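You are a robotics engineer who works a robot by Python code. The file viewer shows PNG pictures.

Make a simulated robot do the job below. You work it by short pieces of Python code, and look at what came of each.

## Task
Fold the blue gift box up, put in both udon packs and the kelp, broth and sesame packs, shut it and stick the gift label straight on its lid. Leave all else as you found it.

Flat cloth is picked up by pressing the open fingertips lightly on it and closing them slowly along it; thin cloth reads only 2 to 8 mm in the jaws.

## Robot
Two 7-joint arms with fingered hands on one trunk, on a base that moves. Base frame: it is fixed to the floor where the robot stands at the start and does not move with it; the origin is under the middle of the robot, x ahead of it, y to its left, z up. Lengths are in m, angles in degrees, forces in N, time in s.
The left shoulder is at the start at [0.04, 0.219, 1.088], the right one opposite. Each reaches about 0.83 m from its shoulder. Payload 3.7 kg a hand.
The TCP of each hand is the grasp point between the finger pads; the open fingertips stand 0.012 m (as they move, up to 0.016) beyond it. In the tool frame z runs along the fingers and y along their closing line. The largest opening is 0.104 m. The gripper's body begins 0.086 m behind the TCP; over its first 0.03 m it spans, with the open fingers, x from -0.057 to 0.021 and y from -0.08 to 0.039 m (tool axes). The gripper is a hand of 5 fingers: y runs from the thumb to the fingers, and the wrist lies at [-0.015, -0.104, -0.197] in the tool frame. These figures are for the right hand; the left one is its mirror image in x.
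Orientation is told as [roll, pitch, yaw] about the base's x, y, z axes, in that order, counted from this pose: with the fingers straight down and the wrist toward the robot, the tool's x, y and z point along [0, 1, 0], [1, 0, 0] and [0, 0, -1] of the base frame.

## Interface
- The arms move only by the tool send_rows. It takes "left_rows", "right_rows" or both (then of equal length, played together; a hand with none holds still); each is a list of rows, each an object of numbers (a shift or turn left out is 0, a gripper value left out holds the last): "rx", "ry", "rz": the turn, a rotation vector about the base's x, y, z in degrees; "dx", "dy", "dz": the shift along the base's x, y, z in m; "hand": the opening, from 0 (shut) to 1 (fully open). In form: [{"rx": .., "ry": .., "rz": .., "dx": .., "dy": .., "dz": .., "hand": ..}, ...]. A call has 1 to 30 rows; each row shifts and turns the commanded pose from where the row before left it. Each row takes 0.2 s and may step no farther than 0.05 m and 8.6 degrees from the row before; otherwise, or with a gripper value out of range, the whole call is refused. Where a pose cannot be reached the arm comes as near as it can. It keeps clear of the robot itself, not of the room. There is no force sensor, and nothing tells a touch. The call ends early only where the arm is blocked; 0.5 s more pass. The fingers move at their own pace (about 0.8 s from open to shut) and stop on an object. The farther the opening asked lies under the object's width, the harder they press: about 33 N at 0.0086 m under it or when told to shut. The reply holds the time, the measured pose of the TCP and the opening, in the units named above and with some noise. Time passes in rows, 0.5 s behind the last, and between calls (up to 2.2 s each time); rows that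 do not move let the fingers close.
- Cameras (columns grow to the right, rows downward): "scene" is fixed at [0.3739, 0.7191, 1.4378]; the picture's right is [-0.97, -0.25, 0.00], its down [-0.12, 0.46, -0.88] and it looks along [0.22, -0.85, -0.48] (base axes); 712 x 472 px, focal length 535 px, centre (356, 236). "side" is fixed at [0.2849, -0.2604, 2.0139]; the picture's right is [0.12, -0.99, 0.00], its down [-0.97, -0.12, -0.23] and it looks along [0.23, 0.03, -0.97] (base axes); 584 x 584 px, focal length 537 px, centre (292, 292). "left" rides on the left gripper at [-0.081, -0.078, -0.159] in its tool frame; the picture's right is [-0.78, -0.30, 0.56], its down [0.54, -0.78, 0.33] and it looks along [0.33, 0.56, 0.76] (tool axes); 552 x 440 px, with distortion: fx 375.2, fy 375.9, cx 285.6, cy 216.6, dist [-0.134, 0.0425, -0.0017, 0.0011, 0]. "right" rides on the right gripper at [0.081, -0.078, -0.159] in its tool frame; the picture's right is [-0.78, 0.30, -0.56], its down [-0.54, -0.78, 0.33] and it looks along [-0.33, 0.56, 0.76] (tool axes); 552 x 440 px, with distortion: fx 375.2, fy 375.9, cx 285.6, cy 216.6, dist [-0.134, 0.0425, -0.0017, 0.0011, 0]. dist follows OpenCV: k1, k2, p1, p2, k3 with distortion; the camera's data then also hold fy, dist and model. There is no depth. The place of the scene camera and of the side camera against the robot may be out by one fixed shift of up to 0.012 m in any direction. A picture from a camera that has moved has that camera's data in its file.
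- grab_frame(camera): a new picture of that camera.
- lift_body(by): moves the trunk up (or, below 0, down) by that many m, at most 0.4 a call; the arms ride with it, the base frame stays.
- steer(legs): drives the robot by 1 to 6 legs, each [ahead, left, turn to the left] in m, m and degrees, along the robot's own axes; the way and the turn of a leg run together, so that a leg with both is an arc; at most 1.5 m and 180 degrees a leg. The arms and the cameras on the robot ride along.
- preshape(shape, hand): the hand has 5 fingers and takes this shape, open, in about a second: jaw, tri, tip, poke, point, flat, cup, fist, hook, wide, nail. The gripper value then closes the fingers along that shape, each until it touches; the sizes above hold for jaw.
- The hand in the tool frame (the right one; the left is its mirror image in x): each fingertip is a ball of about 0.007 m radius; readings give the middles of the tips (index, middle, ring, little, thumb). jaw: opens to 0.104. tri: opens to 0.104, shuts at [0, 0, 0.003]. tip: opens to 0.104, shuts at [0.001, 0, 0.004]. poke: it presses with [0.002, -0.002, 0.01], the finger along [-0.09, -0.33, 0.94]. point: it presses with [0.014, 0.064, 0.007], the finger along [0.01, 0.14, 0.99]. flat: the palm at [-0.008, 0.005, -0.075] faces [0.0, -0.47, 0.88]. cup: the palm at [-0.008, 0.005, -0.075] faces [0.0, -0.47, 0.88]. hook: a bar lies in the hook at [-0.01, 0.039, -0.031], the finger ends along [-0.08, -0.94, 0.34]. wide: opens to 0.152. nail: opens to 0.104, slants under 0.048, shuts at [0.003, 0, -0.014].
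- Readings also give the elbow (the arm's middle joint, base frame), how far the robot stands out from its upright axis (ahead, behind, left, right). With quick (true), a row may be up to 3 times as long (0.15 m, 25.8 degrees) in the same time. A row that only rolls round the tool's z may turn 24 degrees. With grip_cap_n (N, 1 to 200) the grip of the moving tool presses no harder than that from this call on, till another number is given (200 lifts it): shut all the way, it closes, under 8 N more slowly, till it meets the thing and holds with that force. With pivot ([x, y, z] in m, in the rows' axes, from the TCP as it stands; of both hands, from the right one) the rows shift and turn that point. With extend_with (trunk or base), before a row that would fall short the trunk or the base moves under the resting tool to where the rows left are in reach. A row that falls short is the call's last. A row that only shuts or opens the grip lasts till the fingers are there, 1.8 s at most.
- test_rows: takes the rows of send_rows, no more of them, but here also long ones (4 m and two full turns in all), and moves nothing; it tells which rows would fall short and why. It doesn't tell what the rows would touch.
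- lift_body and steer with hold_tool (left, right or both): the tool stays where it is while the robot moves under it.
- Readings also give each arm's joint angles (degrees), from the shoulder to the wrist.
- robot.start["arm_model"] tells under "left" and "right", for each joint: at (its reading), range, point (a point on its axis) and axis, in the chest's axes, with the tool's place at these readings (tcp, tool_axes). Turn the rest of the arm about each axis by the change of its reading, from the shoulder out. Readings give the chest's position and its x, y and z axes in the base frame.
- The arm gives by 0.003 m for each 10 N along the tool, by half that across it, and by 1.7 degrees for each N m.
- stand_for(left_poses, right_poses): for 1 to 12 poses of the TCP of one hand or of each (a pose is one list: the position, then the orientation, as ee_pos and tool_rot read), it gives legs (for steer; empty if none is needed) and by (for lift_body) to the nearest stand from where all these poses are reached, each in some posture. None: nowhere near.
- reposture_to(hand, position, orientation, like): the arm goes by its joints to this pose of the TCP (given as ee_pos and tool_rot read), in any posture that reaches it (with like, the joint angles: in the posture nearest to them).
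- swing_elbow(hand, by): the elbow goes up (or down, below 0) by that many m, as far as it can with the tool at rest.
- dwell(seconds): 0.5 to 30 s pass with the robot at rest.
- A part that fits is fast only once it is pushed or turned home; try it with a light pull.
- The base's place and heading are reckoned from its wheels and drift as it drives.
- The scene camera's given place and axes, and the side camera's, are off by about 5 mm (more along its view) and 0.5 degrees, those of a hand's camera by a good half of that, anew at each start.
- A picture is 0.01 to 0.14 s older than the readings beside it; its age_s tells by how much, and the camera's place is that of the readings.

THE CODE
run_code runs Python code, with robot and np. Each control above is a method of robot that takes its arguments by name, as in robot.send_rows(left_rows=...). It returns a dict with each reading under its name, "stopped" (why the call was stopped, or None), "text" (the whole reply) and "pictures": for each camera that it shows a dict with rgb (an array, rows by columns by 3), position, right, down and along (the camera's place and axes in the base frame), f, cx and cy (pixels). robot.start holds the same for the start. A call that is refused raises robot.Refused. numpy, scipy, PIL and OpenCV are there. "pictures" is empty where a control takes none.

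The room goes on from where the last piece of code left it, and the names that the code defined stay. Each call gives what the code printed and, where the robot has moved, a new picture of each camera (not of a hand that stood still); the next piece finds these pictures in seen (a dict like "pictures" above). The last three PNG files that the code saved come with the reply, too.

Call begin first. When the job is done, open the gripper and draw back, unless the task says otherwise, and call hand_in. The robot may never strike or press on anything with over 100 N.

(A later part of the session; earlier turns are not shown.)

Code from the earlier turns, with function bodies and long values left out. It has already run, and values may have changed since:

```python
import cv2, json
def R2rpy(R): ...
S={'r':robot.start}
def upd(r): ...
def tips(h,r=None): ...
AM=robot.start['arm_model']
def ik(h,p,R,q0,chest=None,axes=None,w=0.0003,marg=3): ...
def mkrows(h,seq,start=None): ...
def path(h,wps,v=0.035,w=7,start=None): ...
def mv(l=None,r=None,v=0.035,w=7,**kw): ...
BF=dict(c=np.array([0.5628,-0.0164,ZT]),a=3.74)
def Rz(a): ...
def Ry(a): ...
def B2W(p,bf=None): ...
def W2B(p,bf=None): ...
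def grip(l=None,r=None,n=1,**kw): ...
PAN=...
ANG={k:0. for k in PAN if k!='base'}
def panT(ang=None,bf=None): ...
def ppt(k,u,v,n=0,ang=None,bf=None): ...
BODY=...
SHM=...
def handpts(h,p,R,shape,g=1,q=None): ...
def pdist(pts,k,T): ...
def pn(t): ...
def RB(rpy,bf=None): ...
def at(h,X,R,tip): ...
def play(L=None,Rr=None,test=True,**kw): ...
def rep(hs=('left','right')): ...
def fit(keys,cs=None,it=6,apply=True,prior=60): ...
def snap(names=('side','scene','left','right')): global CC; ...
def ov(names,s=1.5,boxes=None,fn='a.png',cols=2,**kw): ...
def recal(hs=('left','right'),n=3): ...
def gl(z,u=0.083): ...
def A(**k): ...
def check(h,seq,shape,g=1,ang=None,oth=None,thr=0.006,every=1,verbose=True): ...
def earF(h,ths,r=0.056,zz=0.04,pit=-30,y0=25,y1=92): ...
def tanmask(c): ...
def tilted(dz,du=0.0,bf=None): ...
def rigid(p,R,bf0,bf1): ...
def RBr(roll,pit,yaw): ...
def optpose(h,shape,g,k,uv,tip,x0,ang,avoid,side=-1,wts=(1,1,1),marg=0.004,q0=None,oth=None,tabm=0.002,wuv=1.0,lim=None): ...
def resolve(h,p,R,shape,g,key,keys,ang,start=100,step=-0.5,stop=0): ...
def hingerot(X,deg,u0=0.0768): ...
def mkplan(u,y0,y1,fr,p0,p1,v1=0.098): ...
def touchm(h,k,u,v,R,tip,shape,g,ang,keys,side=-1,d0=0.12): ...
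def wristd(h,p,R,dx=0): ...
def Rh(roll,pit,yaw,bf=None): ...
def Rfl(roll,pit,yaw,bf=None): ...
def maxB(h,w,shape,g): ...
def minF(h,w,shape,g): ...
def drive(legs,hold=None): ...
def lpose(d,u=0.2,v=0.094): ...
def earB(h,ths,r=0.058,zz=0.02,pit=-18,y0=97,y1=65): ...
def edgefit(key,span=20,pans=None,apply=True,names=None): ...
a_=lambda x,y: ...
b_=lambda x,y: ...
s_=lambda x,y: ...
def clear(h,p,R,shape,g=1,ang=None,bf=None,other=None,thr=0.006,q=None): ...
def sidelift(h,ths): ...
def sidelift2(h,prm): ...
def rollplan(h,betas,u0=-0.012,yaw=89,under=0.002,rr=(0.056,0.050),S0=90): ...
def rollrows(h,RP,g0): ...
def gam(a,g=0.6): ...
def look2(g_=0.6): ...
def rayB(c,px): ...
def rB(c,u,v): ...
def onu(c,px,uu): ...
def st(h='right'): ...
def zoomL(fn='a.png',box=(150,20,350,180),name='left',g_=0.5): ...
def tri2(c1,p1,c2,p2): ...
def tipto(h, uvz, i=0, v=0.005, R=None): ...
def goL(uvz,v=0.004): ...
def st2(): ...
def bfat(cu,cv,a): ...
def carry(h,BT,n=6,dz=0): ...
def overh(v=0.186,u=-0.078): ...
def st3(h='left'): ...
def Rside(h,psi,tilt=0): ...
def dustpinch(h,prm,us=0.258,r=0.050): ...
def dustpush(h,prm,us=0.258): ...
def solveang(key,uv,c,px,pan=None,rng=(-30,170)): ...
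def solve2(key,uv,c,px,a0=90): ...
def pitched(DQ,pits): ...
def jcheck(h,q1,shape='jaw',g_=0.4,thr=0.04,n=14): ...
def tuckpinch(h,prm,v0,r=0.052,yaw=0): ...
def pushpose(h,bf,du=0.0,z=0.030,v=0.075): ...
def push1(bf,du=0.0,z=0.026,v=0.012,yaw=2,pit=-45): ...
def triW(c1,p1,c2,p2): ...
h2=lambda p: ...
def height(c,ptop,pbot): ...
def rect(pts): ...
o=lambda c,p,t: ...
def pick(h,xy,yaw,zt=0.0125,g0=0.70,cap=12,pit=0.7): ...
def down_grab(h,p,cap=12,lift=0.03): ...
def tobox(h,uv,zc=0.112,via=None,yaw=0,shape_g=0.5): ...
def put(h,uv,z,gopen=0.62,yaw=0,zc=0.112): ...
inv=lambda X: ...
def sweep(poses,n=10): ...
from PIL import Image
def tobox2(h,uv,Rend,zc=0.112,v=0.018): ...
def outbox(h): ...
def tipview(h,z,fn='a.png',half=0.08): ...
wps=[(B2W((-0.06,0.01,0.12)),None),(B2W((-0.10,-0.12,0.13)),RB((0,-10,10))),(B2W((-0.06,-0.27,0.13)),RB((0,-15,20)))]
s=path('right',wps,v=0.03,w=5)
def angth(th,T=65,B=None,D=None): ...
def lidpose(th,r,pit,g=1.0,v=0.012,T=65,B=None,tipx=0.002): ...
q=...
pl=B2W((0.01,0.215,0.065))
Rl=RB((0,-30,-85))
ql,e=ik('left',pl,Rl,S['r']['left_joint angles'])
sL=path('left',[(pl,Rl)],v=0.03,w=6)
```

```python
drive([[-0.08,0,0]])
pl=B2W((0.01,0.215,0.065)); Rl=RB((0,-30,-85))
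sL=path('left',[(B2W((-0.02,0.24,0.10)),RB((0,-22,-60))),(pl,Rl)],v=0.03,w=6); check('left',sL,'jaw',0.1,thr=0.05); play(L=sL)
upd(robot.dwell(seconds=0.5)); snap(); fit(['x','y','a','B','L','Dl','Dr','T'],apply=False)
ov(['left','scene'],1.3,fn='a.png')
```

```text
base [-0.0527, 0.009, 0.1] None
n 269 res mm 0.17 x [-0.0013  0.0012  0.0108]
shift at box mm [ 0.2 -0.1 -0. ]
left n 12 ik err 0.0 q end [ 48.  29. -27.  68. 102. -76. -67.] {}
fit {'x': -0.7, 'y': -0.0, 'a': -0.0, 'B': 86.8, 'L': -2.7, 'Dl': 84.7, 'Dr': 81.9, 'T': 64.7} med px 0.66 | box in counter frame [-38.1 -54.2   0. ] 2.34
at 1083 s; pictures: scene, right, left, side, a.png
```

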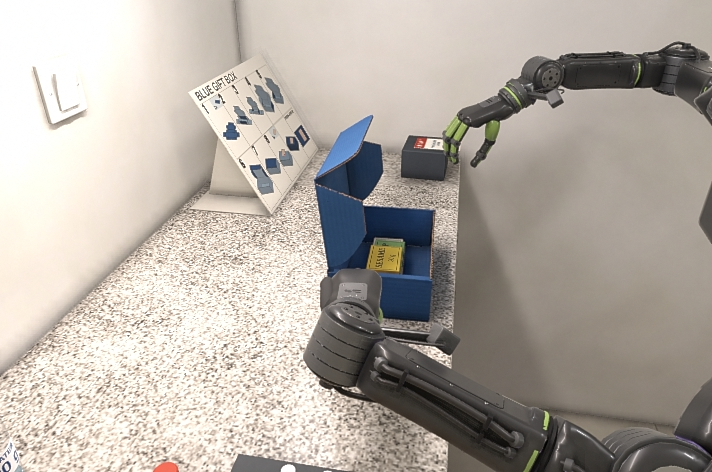

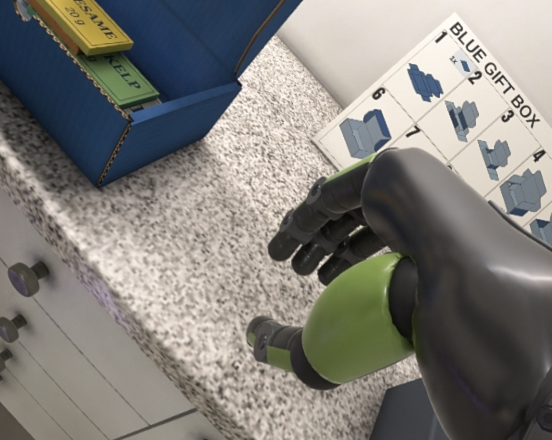

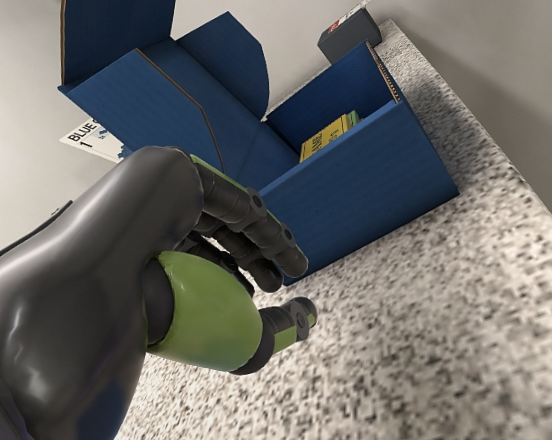

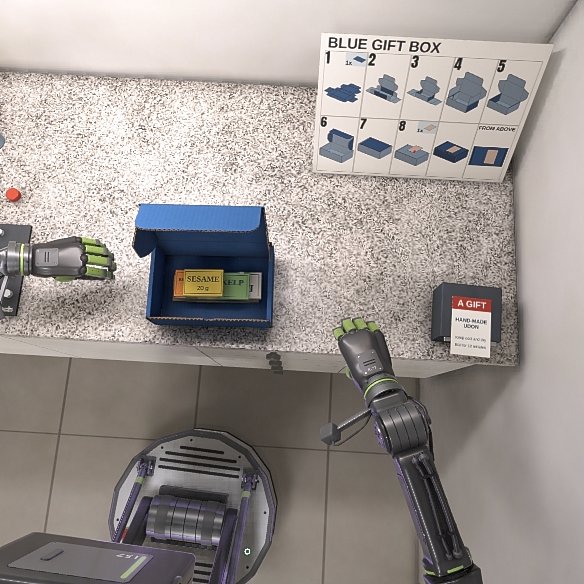

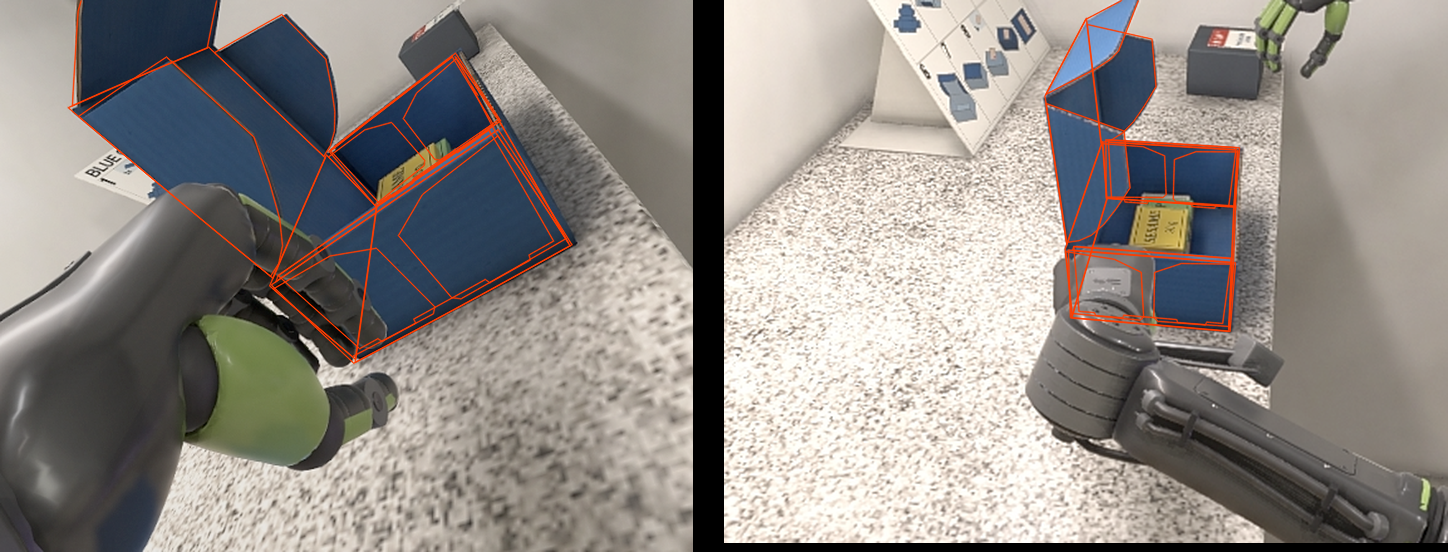

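```python
p96,R96,_,_=lidpose(96,0.135,-12,v=-0.003); b=W2B(p96)
wps=[(B2W((-0.08,-0.25,0.26)),RB((0,-15,10)),1.0),(B2W((-0.02,-0.10,0.305)),R96),(B2W((b[0]+0.006,b[1],0.30)),R96),(B2W((b[0]+0.006,b[1],b[2])),R96)]
s=path('right',wps,v=0.03,w=5); w=check('right',s,'jaw',1,thr=0.03)
play(Rr=s); rep(['right']); print(S['r']['right_joint angles'])
```

```text
right n 20 ik err 0.0 q end [ 82.  22. -63.  82.  42. -79.  46.] {'T': (2.1, 'th0', 19), 'L': (5.4, 'i1', 19)}
   right err [ 0.7 -1.1  0.9] tipz [212.6 211.6 215.5 233.9 188.9] w 0.0974
[79.5, 21.4, -60.0, 83.5, 40.2, -79.8, 45.1]
at 1088 s; pictures: scene, right, side
```

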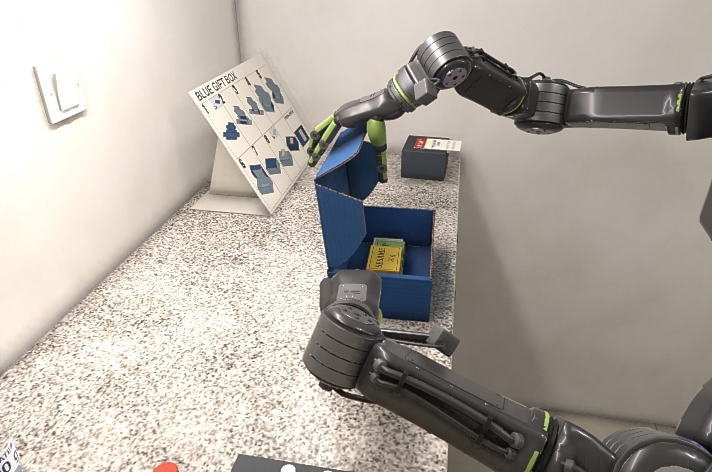

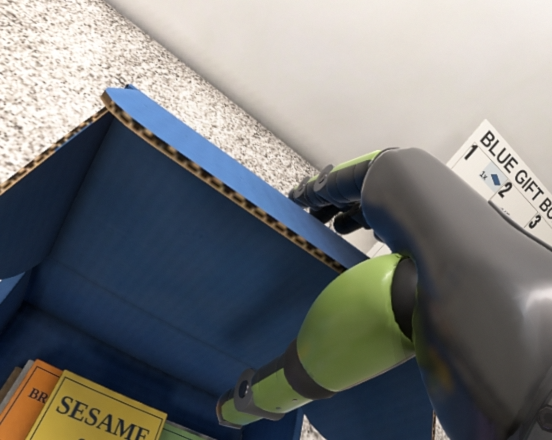

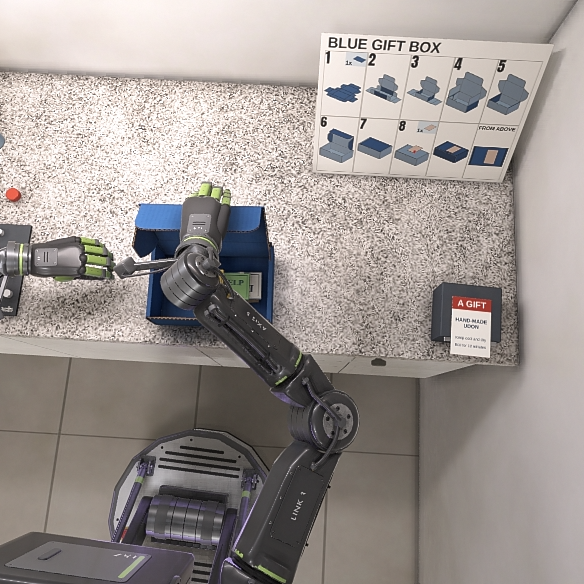

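```python
print(S['r']['right_fingertips'])
def rr(th): return float(np.interp(th,[36,96],[0.12,0.135]))
def lidseq(th0,th1,step=2.0,pit=-12,g=1.0):
    n=max(1,int(np.ceil(abs(th1-th0)/step)))
    return [lidpose(t,rr(t),pit,g,v=-0.003)[:2] for t in np.linspace(th0,th1,n+1)]
play(Rr=lidseq(96,72)); rep(['right'])
ANG.update(angth(72,D=82)); snap(); fit(['x','y','a','B','L','Dl','Dr','T'],apply=False)
ov(['left','right'],1.3,fn='a.png')
```

```text
[[0.005, 0.0584, 0.0028], [-0.0114, 0.0599, 0.0041], [-0.0273, 0.0605, 0.0002], [-0.0424, 0.0577, -0.0192], [0.0001, -0.0597, 0.0019]]
   right err [-0.6 -0.5  1.8] tipz [207.6 207.5 211.4 229.8 185. ] w 0.0958
fit {'x': 1.0, 'y': 0.4, 'a': -1.1, 'B': 91.2, 'L': 17.3, 'Dl': 81.2, 'Dr': 74.1, 'T': 57.7} med px 0.63 | box in counter frame [-36.3 -53.9   0. ] 1.33
at 1094 s; pictures: scene, right, side, a.png
```

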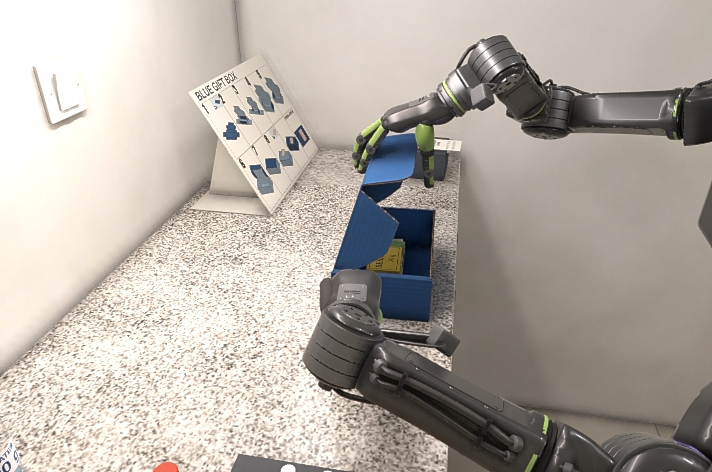

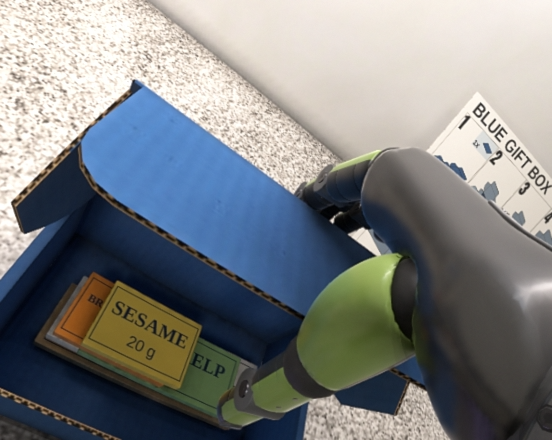

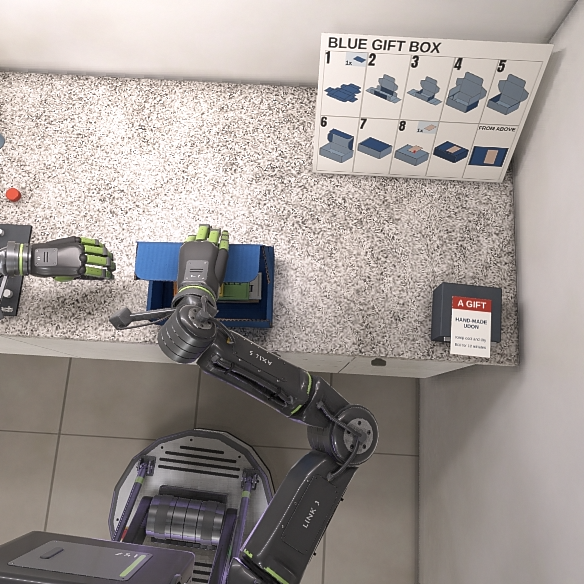

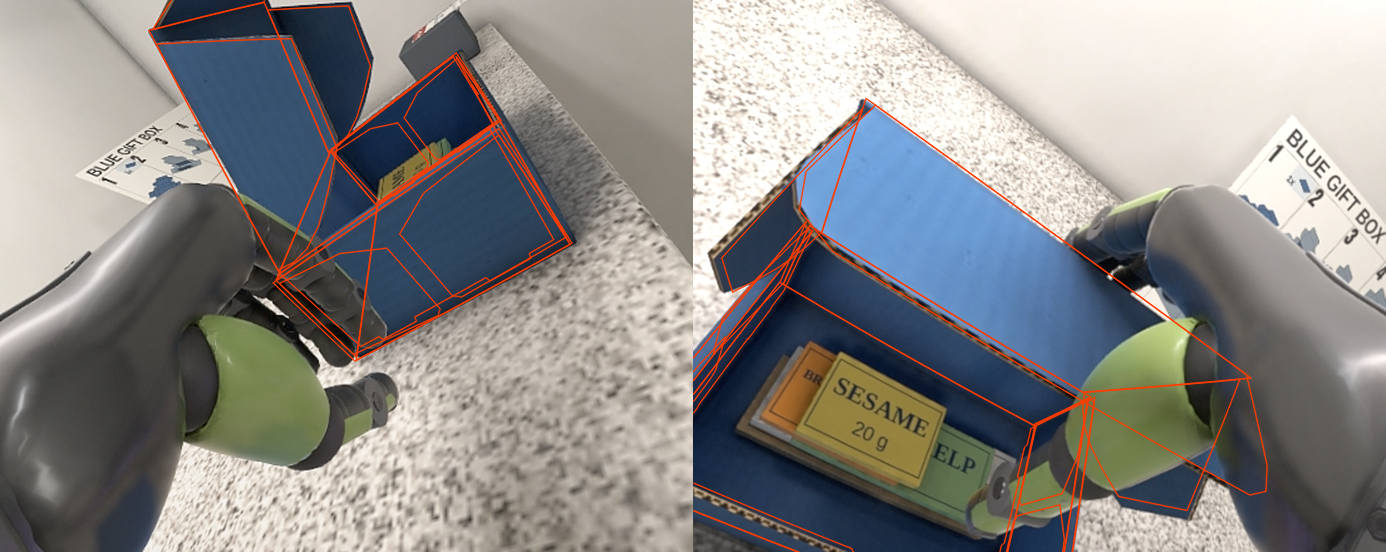

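```python
def crop(n,box,s=5,gm=0.6,c=None):
    im=(c or CC[n])['rgb'][box[1]:box[3],box[0]:box[2]].astype(np.float32)/255
    return cv2.resize((im**gm*255).astype(np.uint8),None,fx=s,fy=s,interpolation=cv2.INTER_CUBIC)
Image.fromarray(np.hstack([crop('left',(225,20,345,170)),crop('right',(0,130,150,280))])).save('a.png')
Image.fromarray(np.hstack([crop('scene',(315,180,435,300),6),crop('side',(235,220,295,300),9)])).save('b.png')
```

```text
at 1094 s; pictures: a.png, b.png
```

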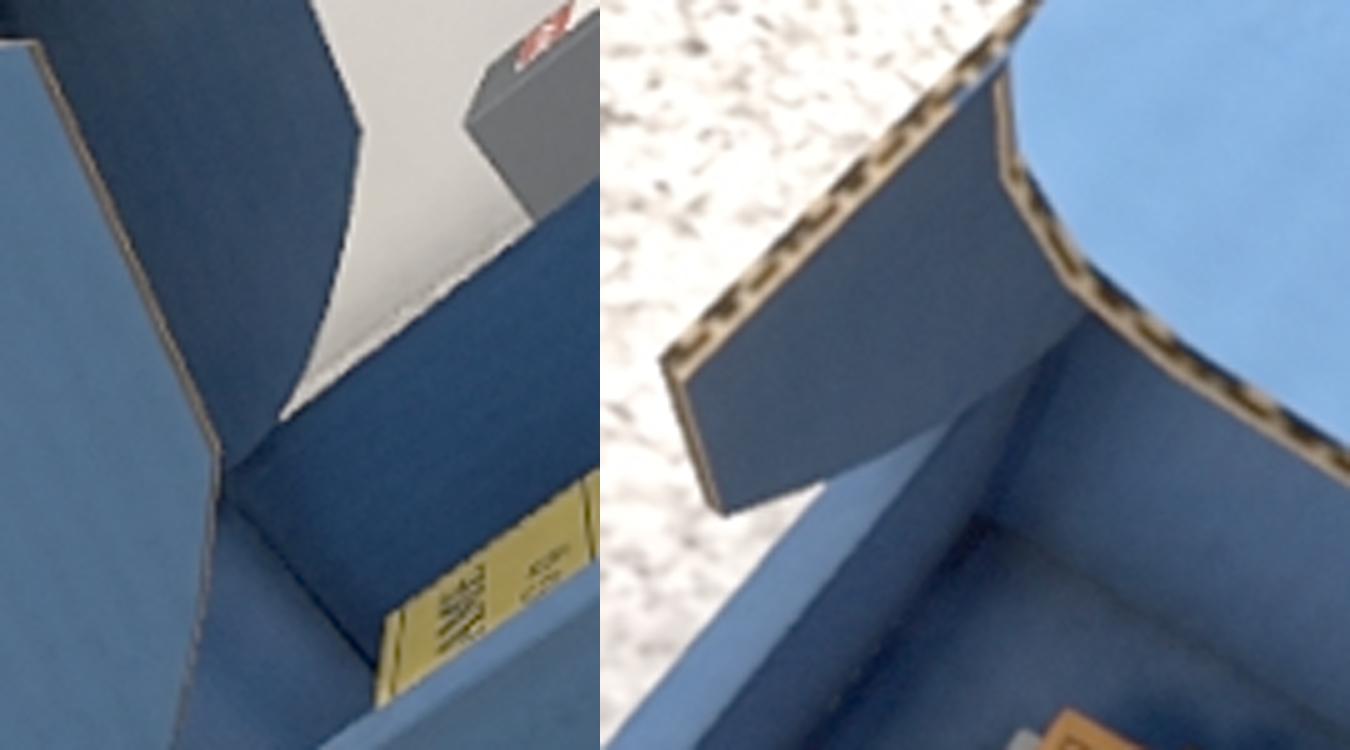

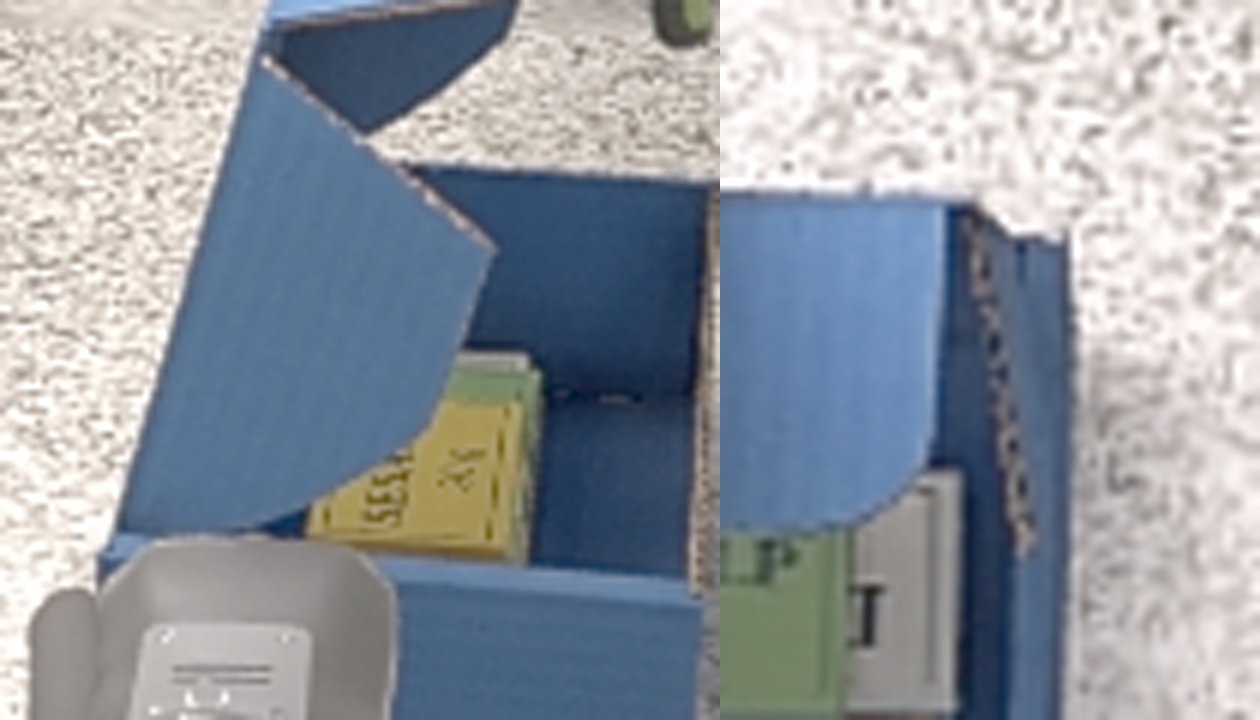

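```python
play(Rr=lidseq(72,65,step=1.0)); rep(['right'])
ANG.update(angth(65,D=82)); snap(); fit(['x','y','a','B','L','Dl','Dr'],apply=False)
Image.fromarray(np.hstack([crop('left',(225,20,345,170)),crop('right',(0,130,150,280))])).save('a.png')
Image.fromarray(np.hstack([crop('scene',(315,180,435,300),6),crop('side',(235,235,295,315),9)])).save('b.png')
```

```text
right err [ 0.  -1.2  3.4] tipz [200.4 202.7 206.6 224.9 179. ] w 0.1013
fit {'x': -3.3, 'y': 0.0, 'a': -0.0, 'B': 92.4, 'L': 20.0, 'Dl': 82.4, 'Dr': 75.8} med px 0.71 | box in counter frame [-40.6 -53.9   0. ] 2.38
at 1096 s; pictures: scene, right, side, a.png, b.png
```

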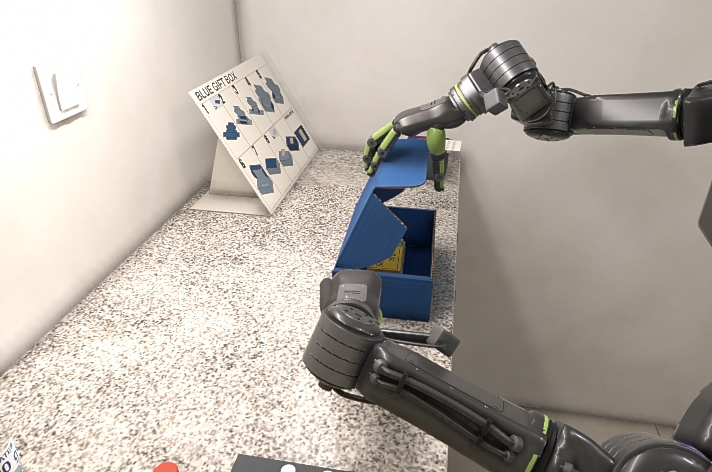

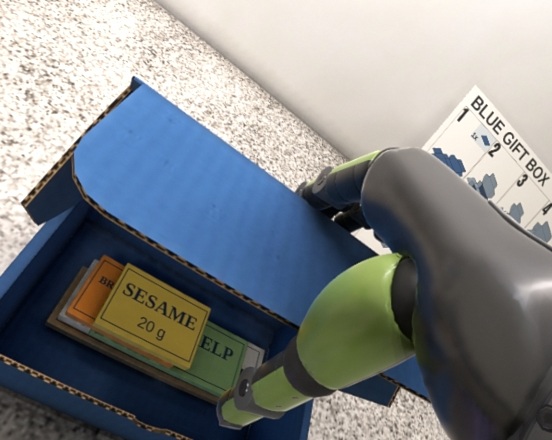

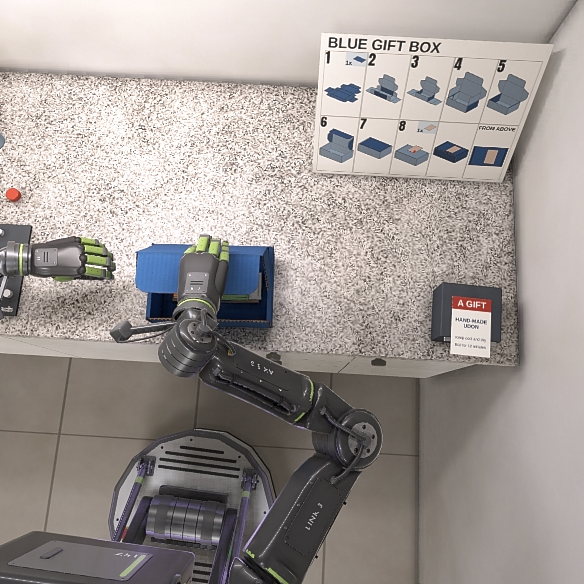

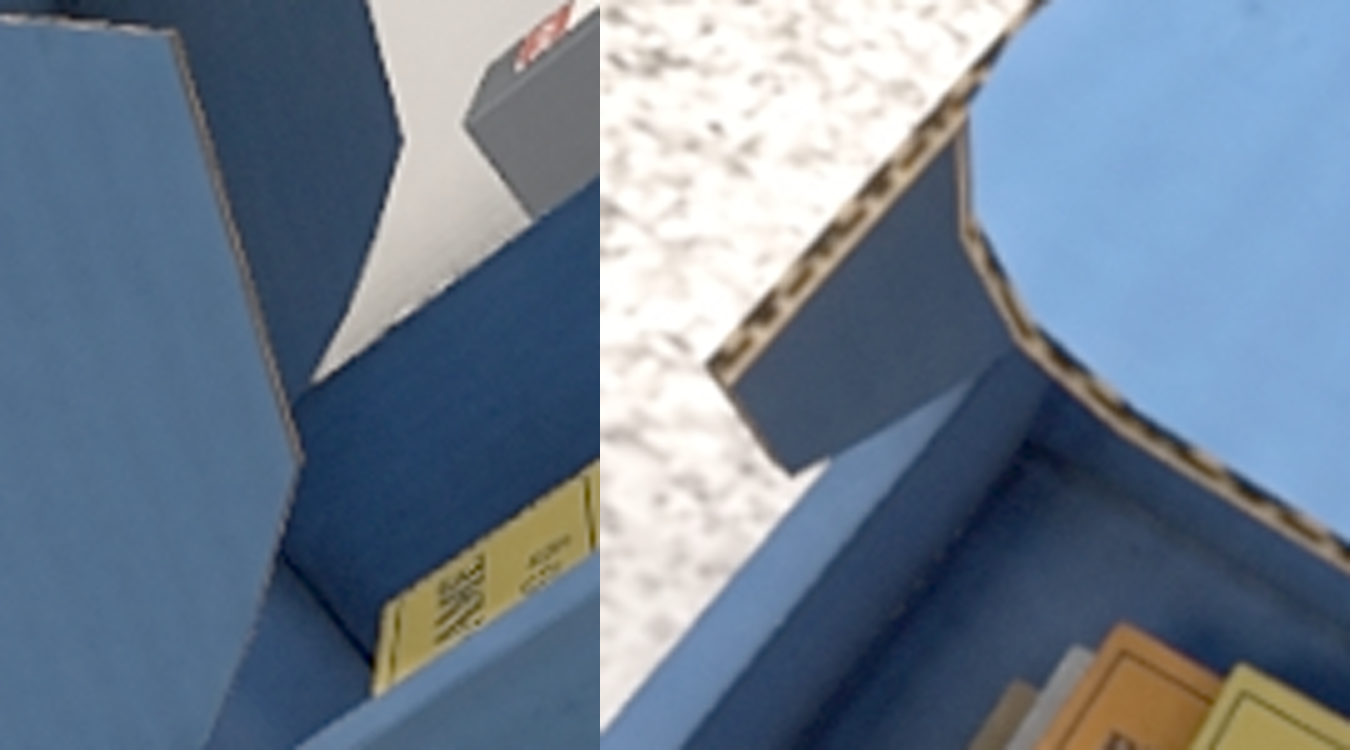

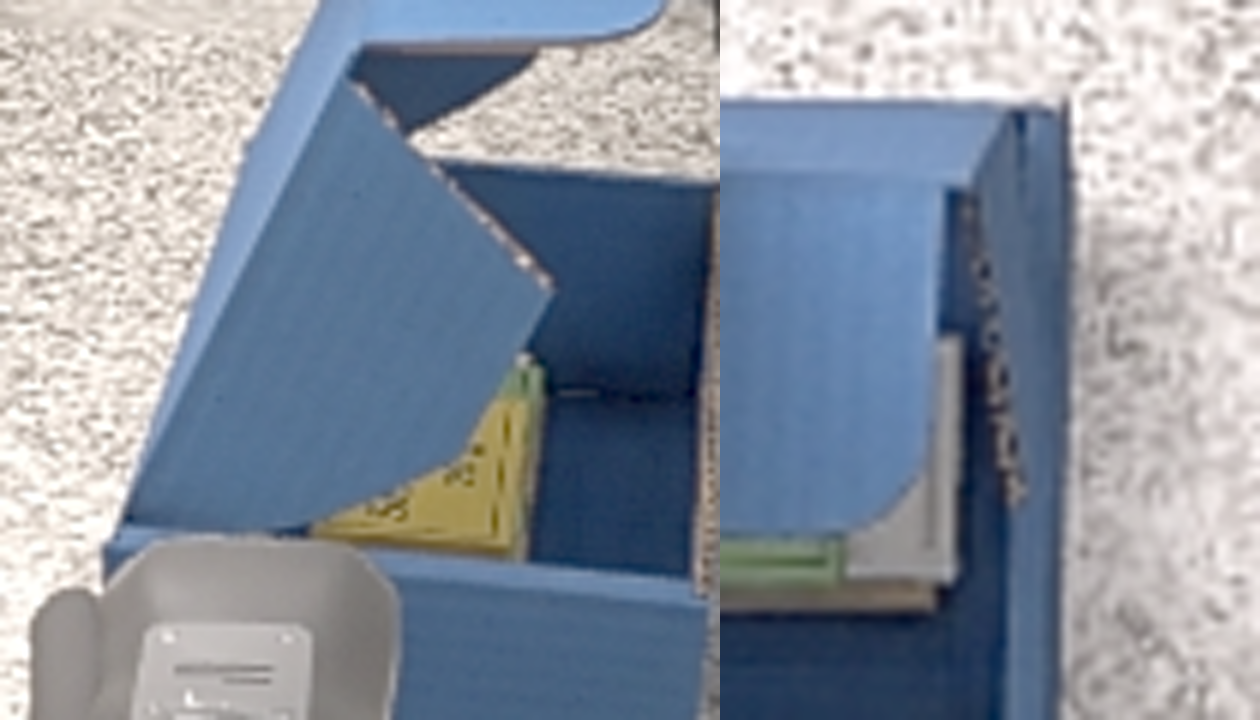

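```python
play(Rr=lidseq(65,90,step=2.5)); 
p96,R96,_,_=lidpose(96,0.135,-12,v=-0.003); b=W2B(p96)
mv(r=[(B2W((b[0]+0.002,b[1],b[2])),R96),(B2W((b[0]+0.002,b[1],0.305)),R96),(B2W((-0.04,-0.18,0.30)),RB((0,-15,15)))],v=0.03,w=5)
ANG.update(angth(93,D=81)); snap(); fit(['x','y','a','B','L','Dl','Dr','T'],apply=False)
```

```text
fit {'x': -0.9, 'y': -0.3, 'a': 0.0, 'B': 86.9, 'L': 2.7, 'Dl': 84.7, 'Dr': 82.9, 'T': 62.8} med px 0.6 | box in counter frame [-38.3 -54.4   0. ] 2.43
at 1102 s; pictures: scene, right, side
```

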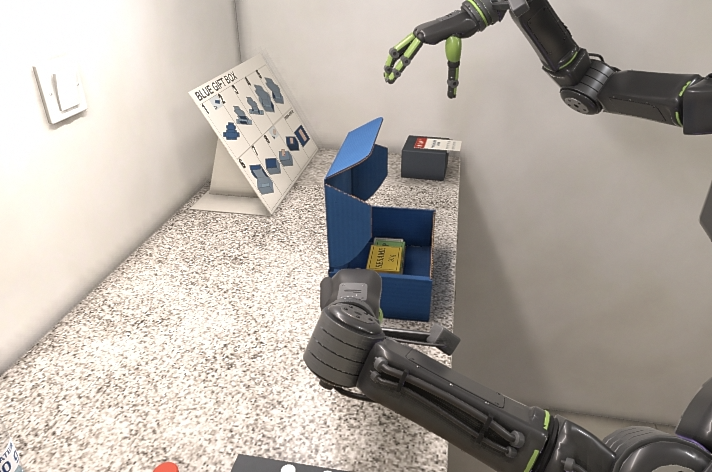

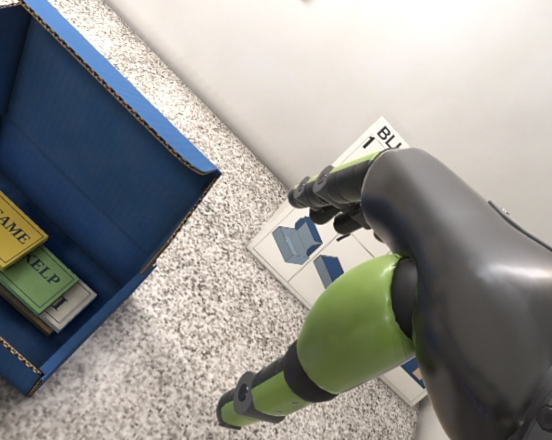

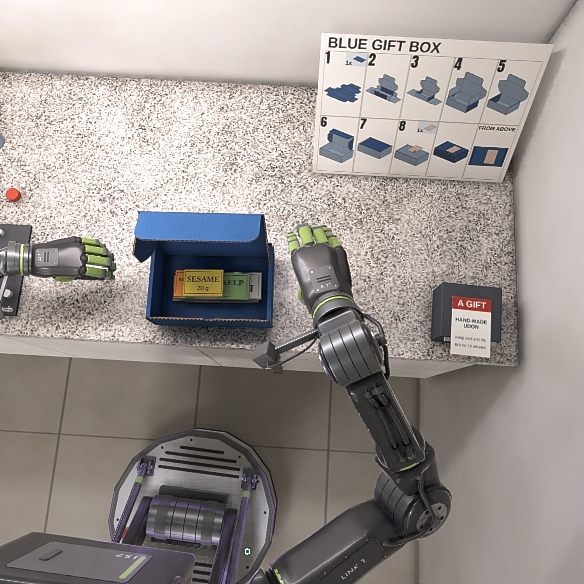

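```python
ANG.update(B=86.7,L=2.9,T=64,Dl=82,Dr=81)
def dpose(h,D,d=0.046,psi=56,g=0.45,pit=0,us=0.258,dL=0):
    s=1 if h=='left' else -1;k='D'+h[0]
    an=A(Dl=D,Dr=D,L=ANG['L']+dL); X=ppt(k,us,s*(0.109+d),-0.0085,an)
    R=Rz(BF['a'])@Ry(pit)@Rz(-BF['a'])@Rside(h,psi,0)
    return X-R@np.array([0,0.007+0.052*g,0.0035]),R,an
for h in ('left','right'):
  for psi,pit in [(56,0),(56,10),(45,10),(45,20),(56,-10)]:
    q=S['r'][h+'_joint angles']; out=[]
    for D in (60,82,116):
        p,R,an=dpose(h,D,psi=psi,pit=pit); q,e=ik(h,p,R,q); 
        if D==60: an=ANG
        out.append((q.round(0).tolist(),round(float(e),4),clear(h,p,R,'jaw',0.45,ang=an,q=q,thr=0.012)))
    print(h,psi,pit); [print('   ',o) for o in out]
```

```text
left 56 0
    ([13.0, -19.0, -20.0, 106.0, 125.0, 41.0, -59.0], 0.0, {})
    ([13.0, -20.0, -23.0, 105.0, 122.0, 43.0, -55.0], 0.0, {'Dl': (-0.5, 'i2')})
    ([15.0, -20.0, -26.0, 101.0, 117.0, 46.0, -50.0], 0.0, {'Dl': (-0.7, 'm2')})
left 56 10
    ([18.0, -20.0, -20.0, 109.0, 135.0, 57.0, -68.0], 0.0, {})
    ([18.0, -20.0, -24.0, 108.0, 132.0, 58.0, -65.0], 0.0, {'Dl': (-0.7, 'm2')})
    ([20.0, -20.0, -28.0, 104.0, 129.0, 61.0, -60.0], 0.0, {'Dl': (-1.1, 'i2')})
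left 45 10
    ([16.0, -20.0, -13.0, 113.0, -24.0, -52.0, 94.0], 0.0, {})
    ([16.0, -20.0, -16.0, 113.0, -27.0, -53.0, 97.0], 0.0, {'Dl': (-0.8, 'm2')})
    ([17.0, -20.0, -20.0, 110.0, -32.0, -53.0, 104.0], 0.0, {'Dl': (-1.1, 'i2')})
left 45 20
    ([23.0, -20.0, -13.0, 114.0, -22.0, -69.0, 94.0], 0.0, {})
    ([23.0, -20.0, -16.0, 114.0, -25.0, -70.0, 98.0], 0.0, {'Dl': (-1.0, 'm2')})
    ([24.0, -20.0, -20.0, 110.0, -28.0, -70.0, 103.0], 0.0, {'Dl': (-1.5, 'i2')})
left 56 -10
    ([11.0, -19.0, -17.0, 100.0, 105.0, 27.0, -38.0], 0.0, {})
    ([10.0, -20.0, -20.0, 100.0, 101.0, 30.0, -35.0], 0.0, {'Dl': (-0.7, 'i2')})
    ([12.0, -20.0, -24.0, 96.0, 97.0, 34.0, -30.0], 0.0, {'Dl': (-1.4, 'm2')})
right 56 0
    ([18.0, -6.0, 9.0, 109.0, 16.0, -39.0, 69.0], 0.0, {})
    ([17.0, -8.0, 8.0, 112.0, 13.0, -39.0, 70.0], 0.0, {'Dr': (-0.5, 'i2')})
    ([16.0, -13.0, 6.0, 112.0, 9.0, -39.0, 69.0], 0.0, {'Dr': (-0.7, 'm2')})
right 56 10
    ([23.0, 15.0, -7.0, 112.0, 6.0, -53.0, 102.0], 0.0, {})
    ([22.0, 13.0, -8.0, 115.0, 4.0, -54.0, 102.0], 0.0, {'Dr': (-0.7, 'm2')})
    ([22.0, 9.0, -11.0, 115.0, -1.0, -56.0, 103.0], 0.0, {'Dr': (-1.1, 'i2')})
right 45 10
    ([25.0, 30.0, -12.0, 109.0, 27.0, -44.0, 102.0], 0.0, {})
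    ([23.0, 28.0, -12.0, 111.0, 24.0, -46.0, 103.0], 0.0, {'Dr': (-0.8, 'm2')})
    ([24.0, 24.0, -14.0, 113.0, 19.0, -48.0, 104.0], 0.0, {'Dr': (-1.1, 'i2')})
right 45 20
    ([35.0, 40.0, -23.0, 109.0, 32.0, -53.0, 114.0], 0.0, {})
    ([34.0, 39.0, -24.0, 112.0, 29.0, -55.0, 117.0], 0.0, {'Dr': (-1.0, 'm2')})
    ([35.0, 36.0, -26.0, 113.0, 25.0, -58.0, 119.0], 0.0, {'Dr': (-1.5, 'i2')})
right 56 -10
    ([17.0, -12.0, 14.0, 104.0, 39.0, -26.0, 42.0], 0.0, {})
    ([15.0, -14.0, 14.0, 106.0, 37.0, -27.0, 42.0], 0.0, {'Dr': (-0.7, 'i2')})
    ([14.0, -19.0, 12.0, 107.0, 33.0, -25.0, 41.0], 0.0, {'Dr': (-1.4, 'm2')})
at 1102 s; pictures: none, as the robot has not moved
```

```python
print(AM['left']['range'],AM['right']['range'])
for h in ('left','right'):
  for psi,pit in [(45,25),(45,35),(35,25),(35,35),(25,25),(25,40)]:
    q=np.array([50,50,-40,100,50,-70,70.]); out=[]
    for D in (60,116):
        p,R,an=dpose(h,D,psi=psi,pit=pit); q,e=ik(h,p,R,q); 
        if D==60: an=ANG
        out.append((q.round(0).tolist(),round(float(e),4),clear(h,p,R,'jaw',0.45,ang=an,q=q,thr=0.012)))
    print(h,psi,pit,R2rpy(R).round(0)); [print('   ',o) for o in out]
print(S['r']['left_joint angles'],S['r']['right_joint angles'])
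```

```text
[[-66.0, 170.0], [-23.0, 147.0], [-147.0, 147.0], [2.0, 144.0], [-164.0, 164.0], [-115.0, 115.0], [-172.0, 172.0]] [[-66.0, 170.0], [-23.0, 147.0], [-147.0, 147.0], [2.0, 144.0], [-164.0, 164.0], [-115.0, 115.0], [-172.0, 172.0]]
left 45 25 [-72.  17.  55.]
    ([41.0, 12.0, -38.0, 113.0, -4.0, -86.0, 132.0], 0.0, {})
    ([43.0, 6.0, -42.0, 109.0, -9.0, -88.0, 134.0], 0.0, {'Dl': (-1.7, 'i2')})
left 45 35 [-64.  24.  57.]
    ([52.0, 15.0, -41.0, 109.0, 11.0, -95.0, 138.0], 0.0, {})
    ([53.0, 9.0, -45.0, 106.0, 7.0, -96.0, 140.0], 0.0, {'Dl': (-2.1, 'i2')})
left 35 25 [-75.  20.  44.]
    ([42.0, 20.0, -37.0, 114.0, 10.0, -75.0, 132.0], 0.0, {'Dl': (9.6, 'th2')})
    ([43.0, 14.0, -41.0, 112.0, 4.0, -78.0, 134.0], 0.0, {'Dl': (-1.7, 'i2')})
left 35 35 [-68.  28.  47.]
    ([48.0, 19.0, -35.0, 111.0, 20.0, -85.0, 132.0], 0.0, {'Dl': (9.8, 'th2')})
    ([49.0, 13.0, -39.0, 109.0, 15.0, -87.0, 135.0], 0.0, {'Dl': (-2.1, 'i2')})
left 25 25 [-79.  23.  34.]
    ([39.0, 25.0, -32.0, 113.0, 23.0, -64.0, 125.0], 0.0, {'Dl': (9.4, 'th2')})
    ([41.0, 18.0, -36.0, 112.0, 17.0, -67.0, 128.0], 0.0, {'Dl': (-1.7, 'i2')})
left 25 40 [-70.  36.  38.]
    ([48.0, 23.0, -32.0, 108.0, 36.0, -79.0, 128.0], 0.0, {'Dl': (11.0, 'th2')})
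    ([50.0, 18.0, -36.0, 107.0, 31.0, -80.0, 132.0], 0.0, {'Dl': (-2.3, 'i2')})
right 45 25 [ 72.  17. -41.]
    ([37.0, 38.0, -21.0, 108.0, 36.0, -62.0, 111.0], 0.0, {})
    ([37.0, 33.0, -24.0, 112.0, 29.0, -66.0, 116.0], 0.0, {'Dr': (-1.7, 'i2')})
right 45 35 [ 64.  24. -44.]
    ([47.0, 39.0, -26.0, 104.0, 43.0, -72.0, 112.0], 0.0, {})
    ([47.0, 35.0, -28.0, 108.0, 38.0, -76.0, 118.0], 0.0, {'Dr': (-2.1, 'i2')})
right 35 25 [ 75.  20. -31.]
    ([38.0, 42.0, -20.0, 102.0, 54.0, -54.0, 99.0], 0.0, {'Dr': (10.6, 'th2')})
    ([37.0, 38.0, -22.0, 107.0, 46.0, -57.0, 106.0], 0.0, {'Dr': (-1.7, 'i2')})
right 35 35 [ 68.  28. -34.]
    ([47.0, 42.0, -25.0, 98.0, 59.0, -65.0, 102.0], 0.0, {'Dr': (10.7, 'th2')})
    ([46.0, 39.0, -27.0, 104.0, 53.0, -68.0, 110.0], 0.0, {'Dr': (-2.1, 'i2')})
right 25 25 [ 79.  23. -20.]
    ([40.0, 44.0, -21.0, 94.0, 75.0, -51.0, 82.0], 0.0, {'Dr': (9.9, 'th2')})
    ([39.0, 41.0, -22.0, 100.0, 66.0, -51.0, 91.0], 0.0, {'Dr': (-1.7, 'i2')})
right 25 40 [ 70.  36. -25.]
    ([51.0, 42.0, -24.0, 88.0, 74.0, -68.0, 91.0], 0.0, {'Dr': (11.4, 'th2')})
    ([49.0, 40.0, -26.0, 94.0, 69.0, -68.0, 99.0], 0.0, {'Dr': (-2.3, 'i2')})
[47.6, 30.8, -29.1, 68.9, 104.1, -74.5, -67.5] [75.9, 51.9, -37.7, 99.1, 70.1, -81.5, 15.1]
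at 1102 s; pictures: none, as the robot has not moved
```

```python
PS,PT,GD=40,22,0.45
stL=dpose('left',55,psi=PS,pit=PT); stR=dpose('right',55,psi=PS,pit=PT)
print(W2B(stL[0]),W2B(stR[0]))
wL=[(B2W((-0.03,0.24,0.14)),RB((0,-20,-55)),GD),(B2W((-0.05,0.23,0.19)),RB((-25,-5,-5))),(stL[0]+Rz(BF['a'])@[-0.04,0.05,0.01],stL[1]),stL[:2]]
wR=[(B2W((-0.05,-0.23,0.23)),RB((25,-5,5)),GD),(stR[0]+Rz(BF['a'])@[-0.04,-0.05,0.01],stR[1]),stR[:2]]
sL=path('left',wL,v=0.03,w=7); sR=path('right',wR,v=0.03,w=7)
check('left',sL,'jaw',GD,thr=0.025); check('right',sR,'jaw',0.8,thr=0.025)
print(robot.test_rows(left_rows=mkrows('left',sL[:30]))['text'][:300]); print(robot.test_rows(right_rows=mkrows('right',sR[:30]))['text'][:300])
```

```text
[0.0255 0.1255 0.192 ] [ 0.0255 -0.1255  0.192 ]
left n 27 ik err 0.0 q end [ 32.   4. -26. 114.  -5. -76. 116.] {'Dl': (7.6, 'th2', 26)}
right n 18 ik err 0.0 q end [ 37.  43. -23. 105.  44. -51. 107.] {}
every row is in reach
left fingertips at the last pose, as now bent (base frame): [[0.551, 0.069, 1.103], [0.545, 0.068, 1.087], [0.536, 0.071, 1.072], [0.524, 0.08, 1.061], [0.532, 0.051, 1.104]]
every row is in reach
right fingertips at the last pose, as now bent (base frame): [[0.618, -0.219, 1.09], [0.612, -0.219, 1.074], [0.605, -0.223, 1.06], [0.587, -0.238, 1.051], [0.522, -0.154, 1.119]]
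at 1102 s; pictures: scene, side
```

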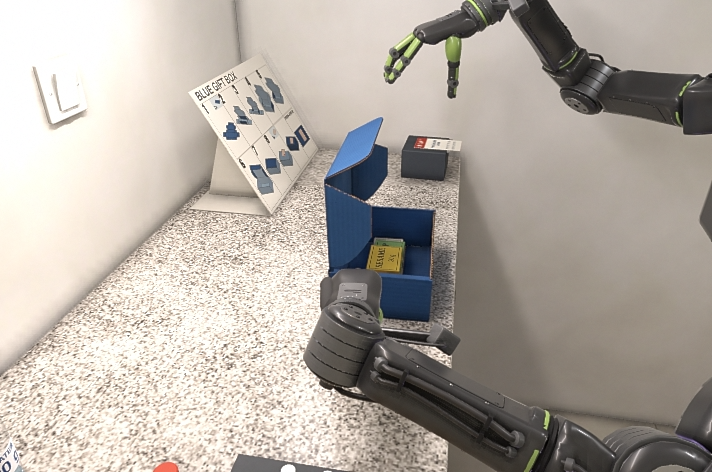

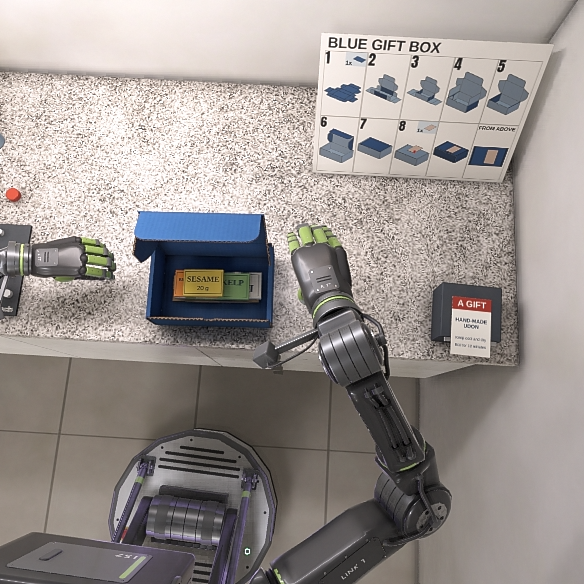

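```python
play(L=sL,Rr=sR); upd(robot.dwell(seconds=0.5)); rep(['left','right'])
print(S['r']['left_joint angles'],S['r']['right_joint angles'])
print(W2B(tips('left')).round(4)); print(W2B(tips('right')).round(4))
snap(); fit(['x','y','a','L','Dl','Dr'],apply=False); ov(['left','right'],1.3,fn='a.png')
```

```text
left err [-0.3  1.2 -0.8] tipz [187.2 170.8 157.1 145.9 199.7] w 0.0464
   right err [-0.2  0.5 -0.2] tipz [187.2 171.5 158.3 145.9 200.3] w 0.0469
[36.3, 12.9, -32.3, 114.7, -1.4, -77.0, 126.5] [38.3, 44.4, -26.0, 105.3, 43.4, -49.7, 110.1]
[[0.0511 0.1424 0.1872]
 [0.0448 0.1433 0.1708]
 [0.0373 0.1467 0.1571]
 [0.026  0.1567 0.1459]
 [0.005  0.104  0.1997]]
[[ 0.0516 -0.1424  0.1872]
 [ 0.0447 -0.1414  0.1715]
 [ 0.0383 -0.1446  0.1583]
 [ 0.025  -0.1552  0.1459]
 [ 0.0046 -0.1025  0.2003]]
fit {'x': -3.5, 'y': -0.3, 'a': -0.3, 'L': 2.0, 'Dl': 85.8, 'Dr': 78.3} med px 0.56 | box in counter frame [-40.8 -54.3   0. ] 2.07
at 1109 s; pictures: scene, right, left, side, a.png
```

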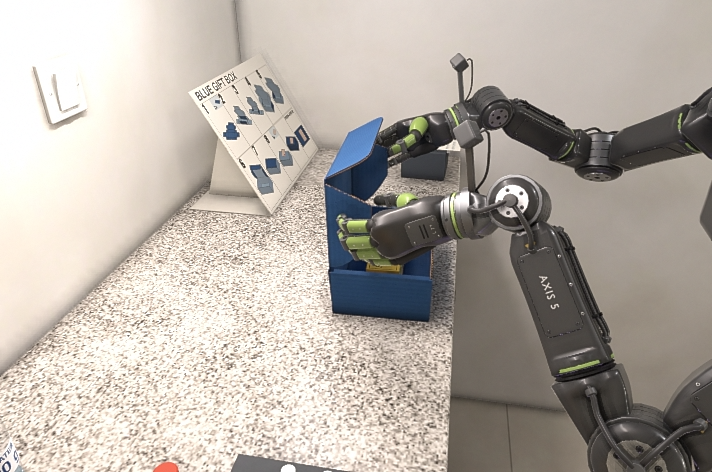

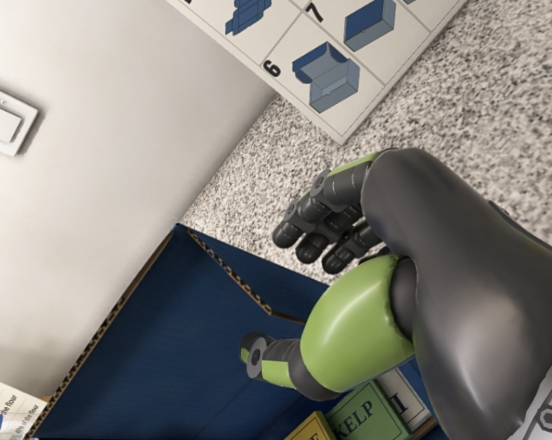

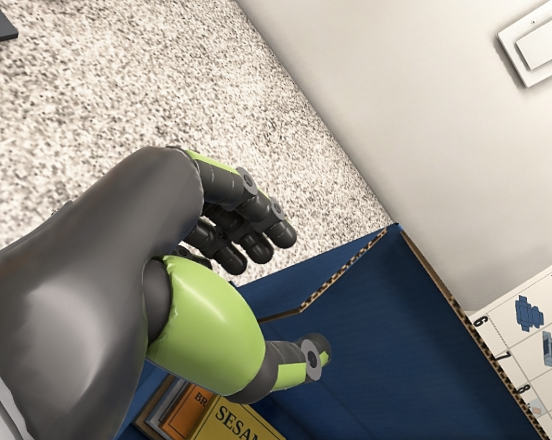

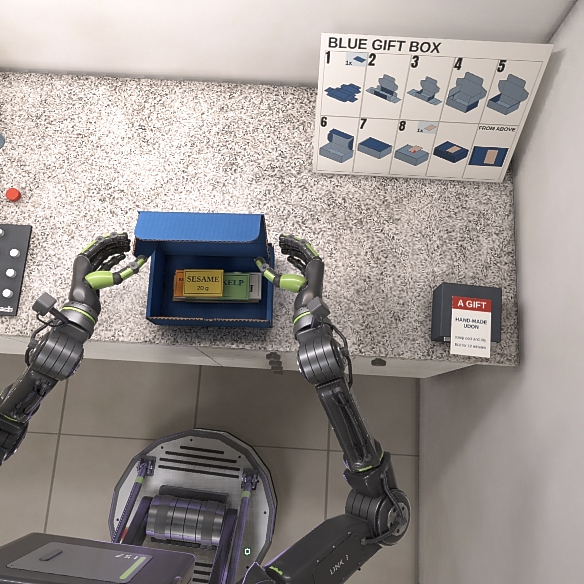

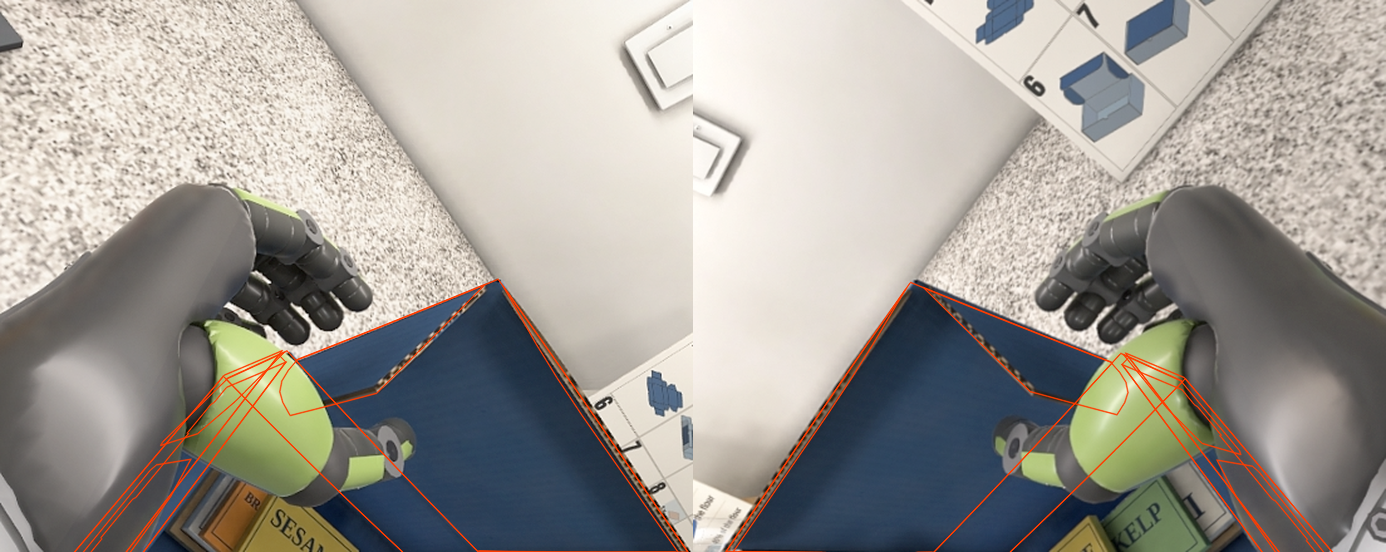

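```python
def dseq(h,Ds): return [dpose(h,D,psi=PS,pit=PT)[:2] for D in Ds]
Ds=list(np.arange(58,103,4.0))
play(L=dseq('left',Ds),Rr=dseq('right',Ds)); rep(['left','right'])
ANG.update(Dl=102,Dr=102); snap(); ov(['left','right'],1.3,fn='a.png')
```

```text
left err [-1.2  2.9  0.3] tipz [188.4 172.1 158.4 147.2 200.9] w 0.0478
   right err [-1.2 -0.5  0.1] tipz [187.6 172.7 158.7 146.3 200.7] w 0.0471
at 1113 s; pictures: scene, right, left, side, a.png
```

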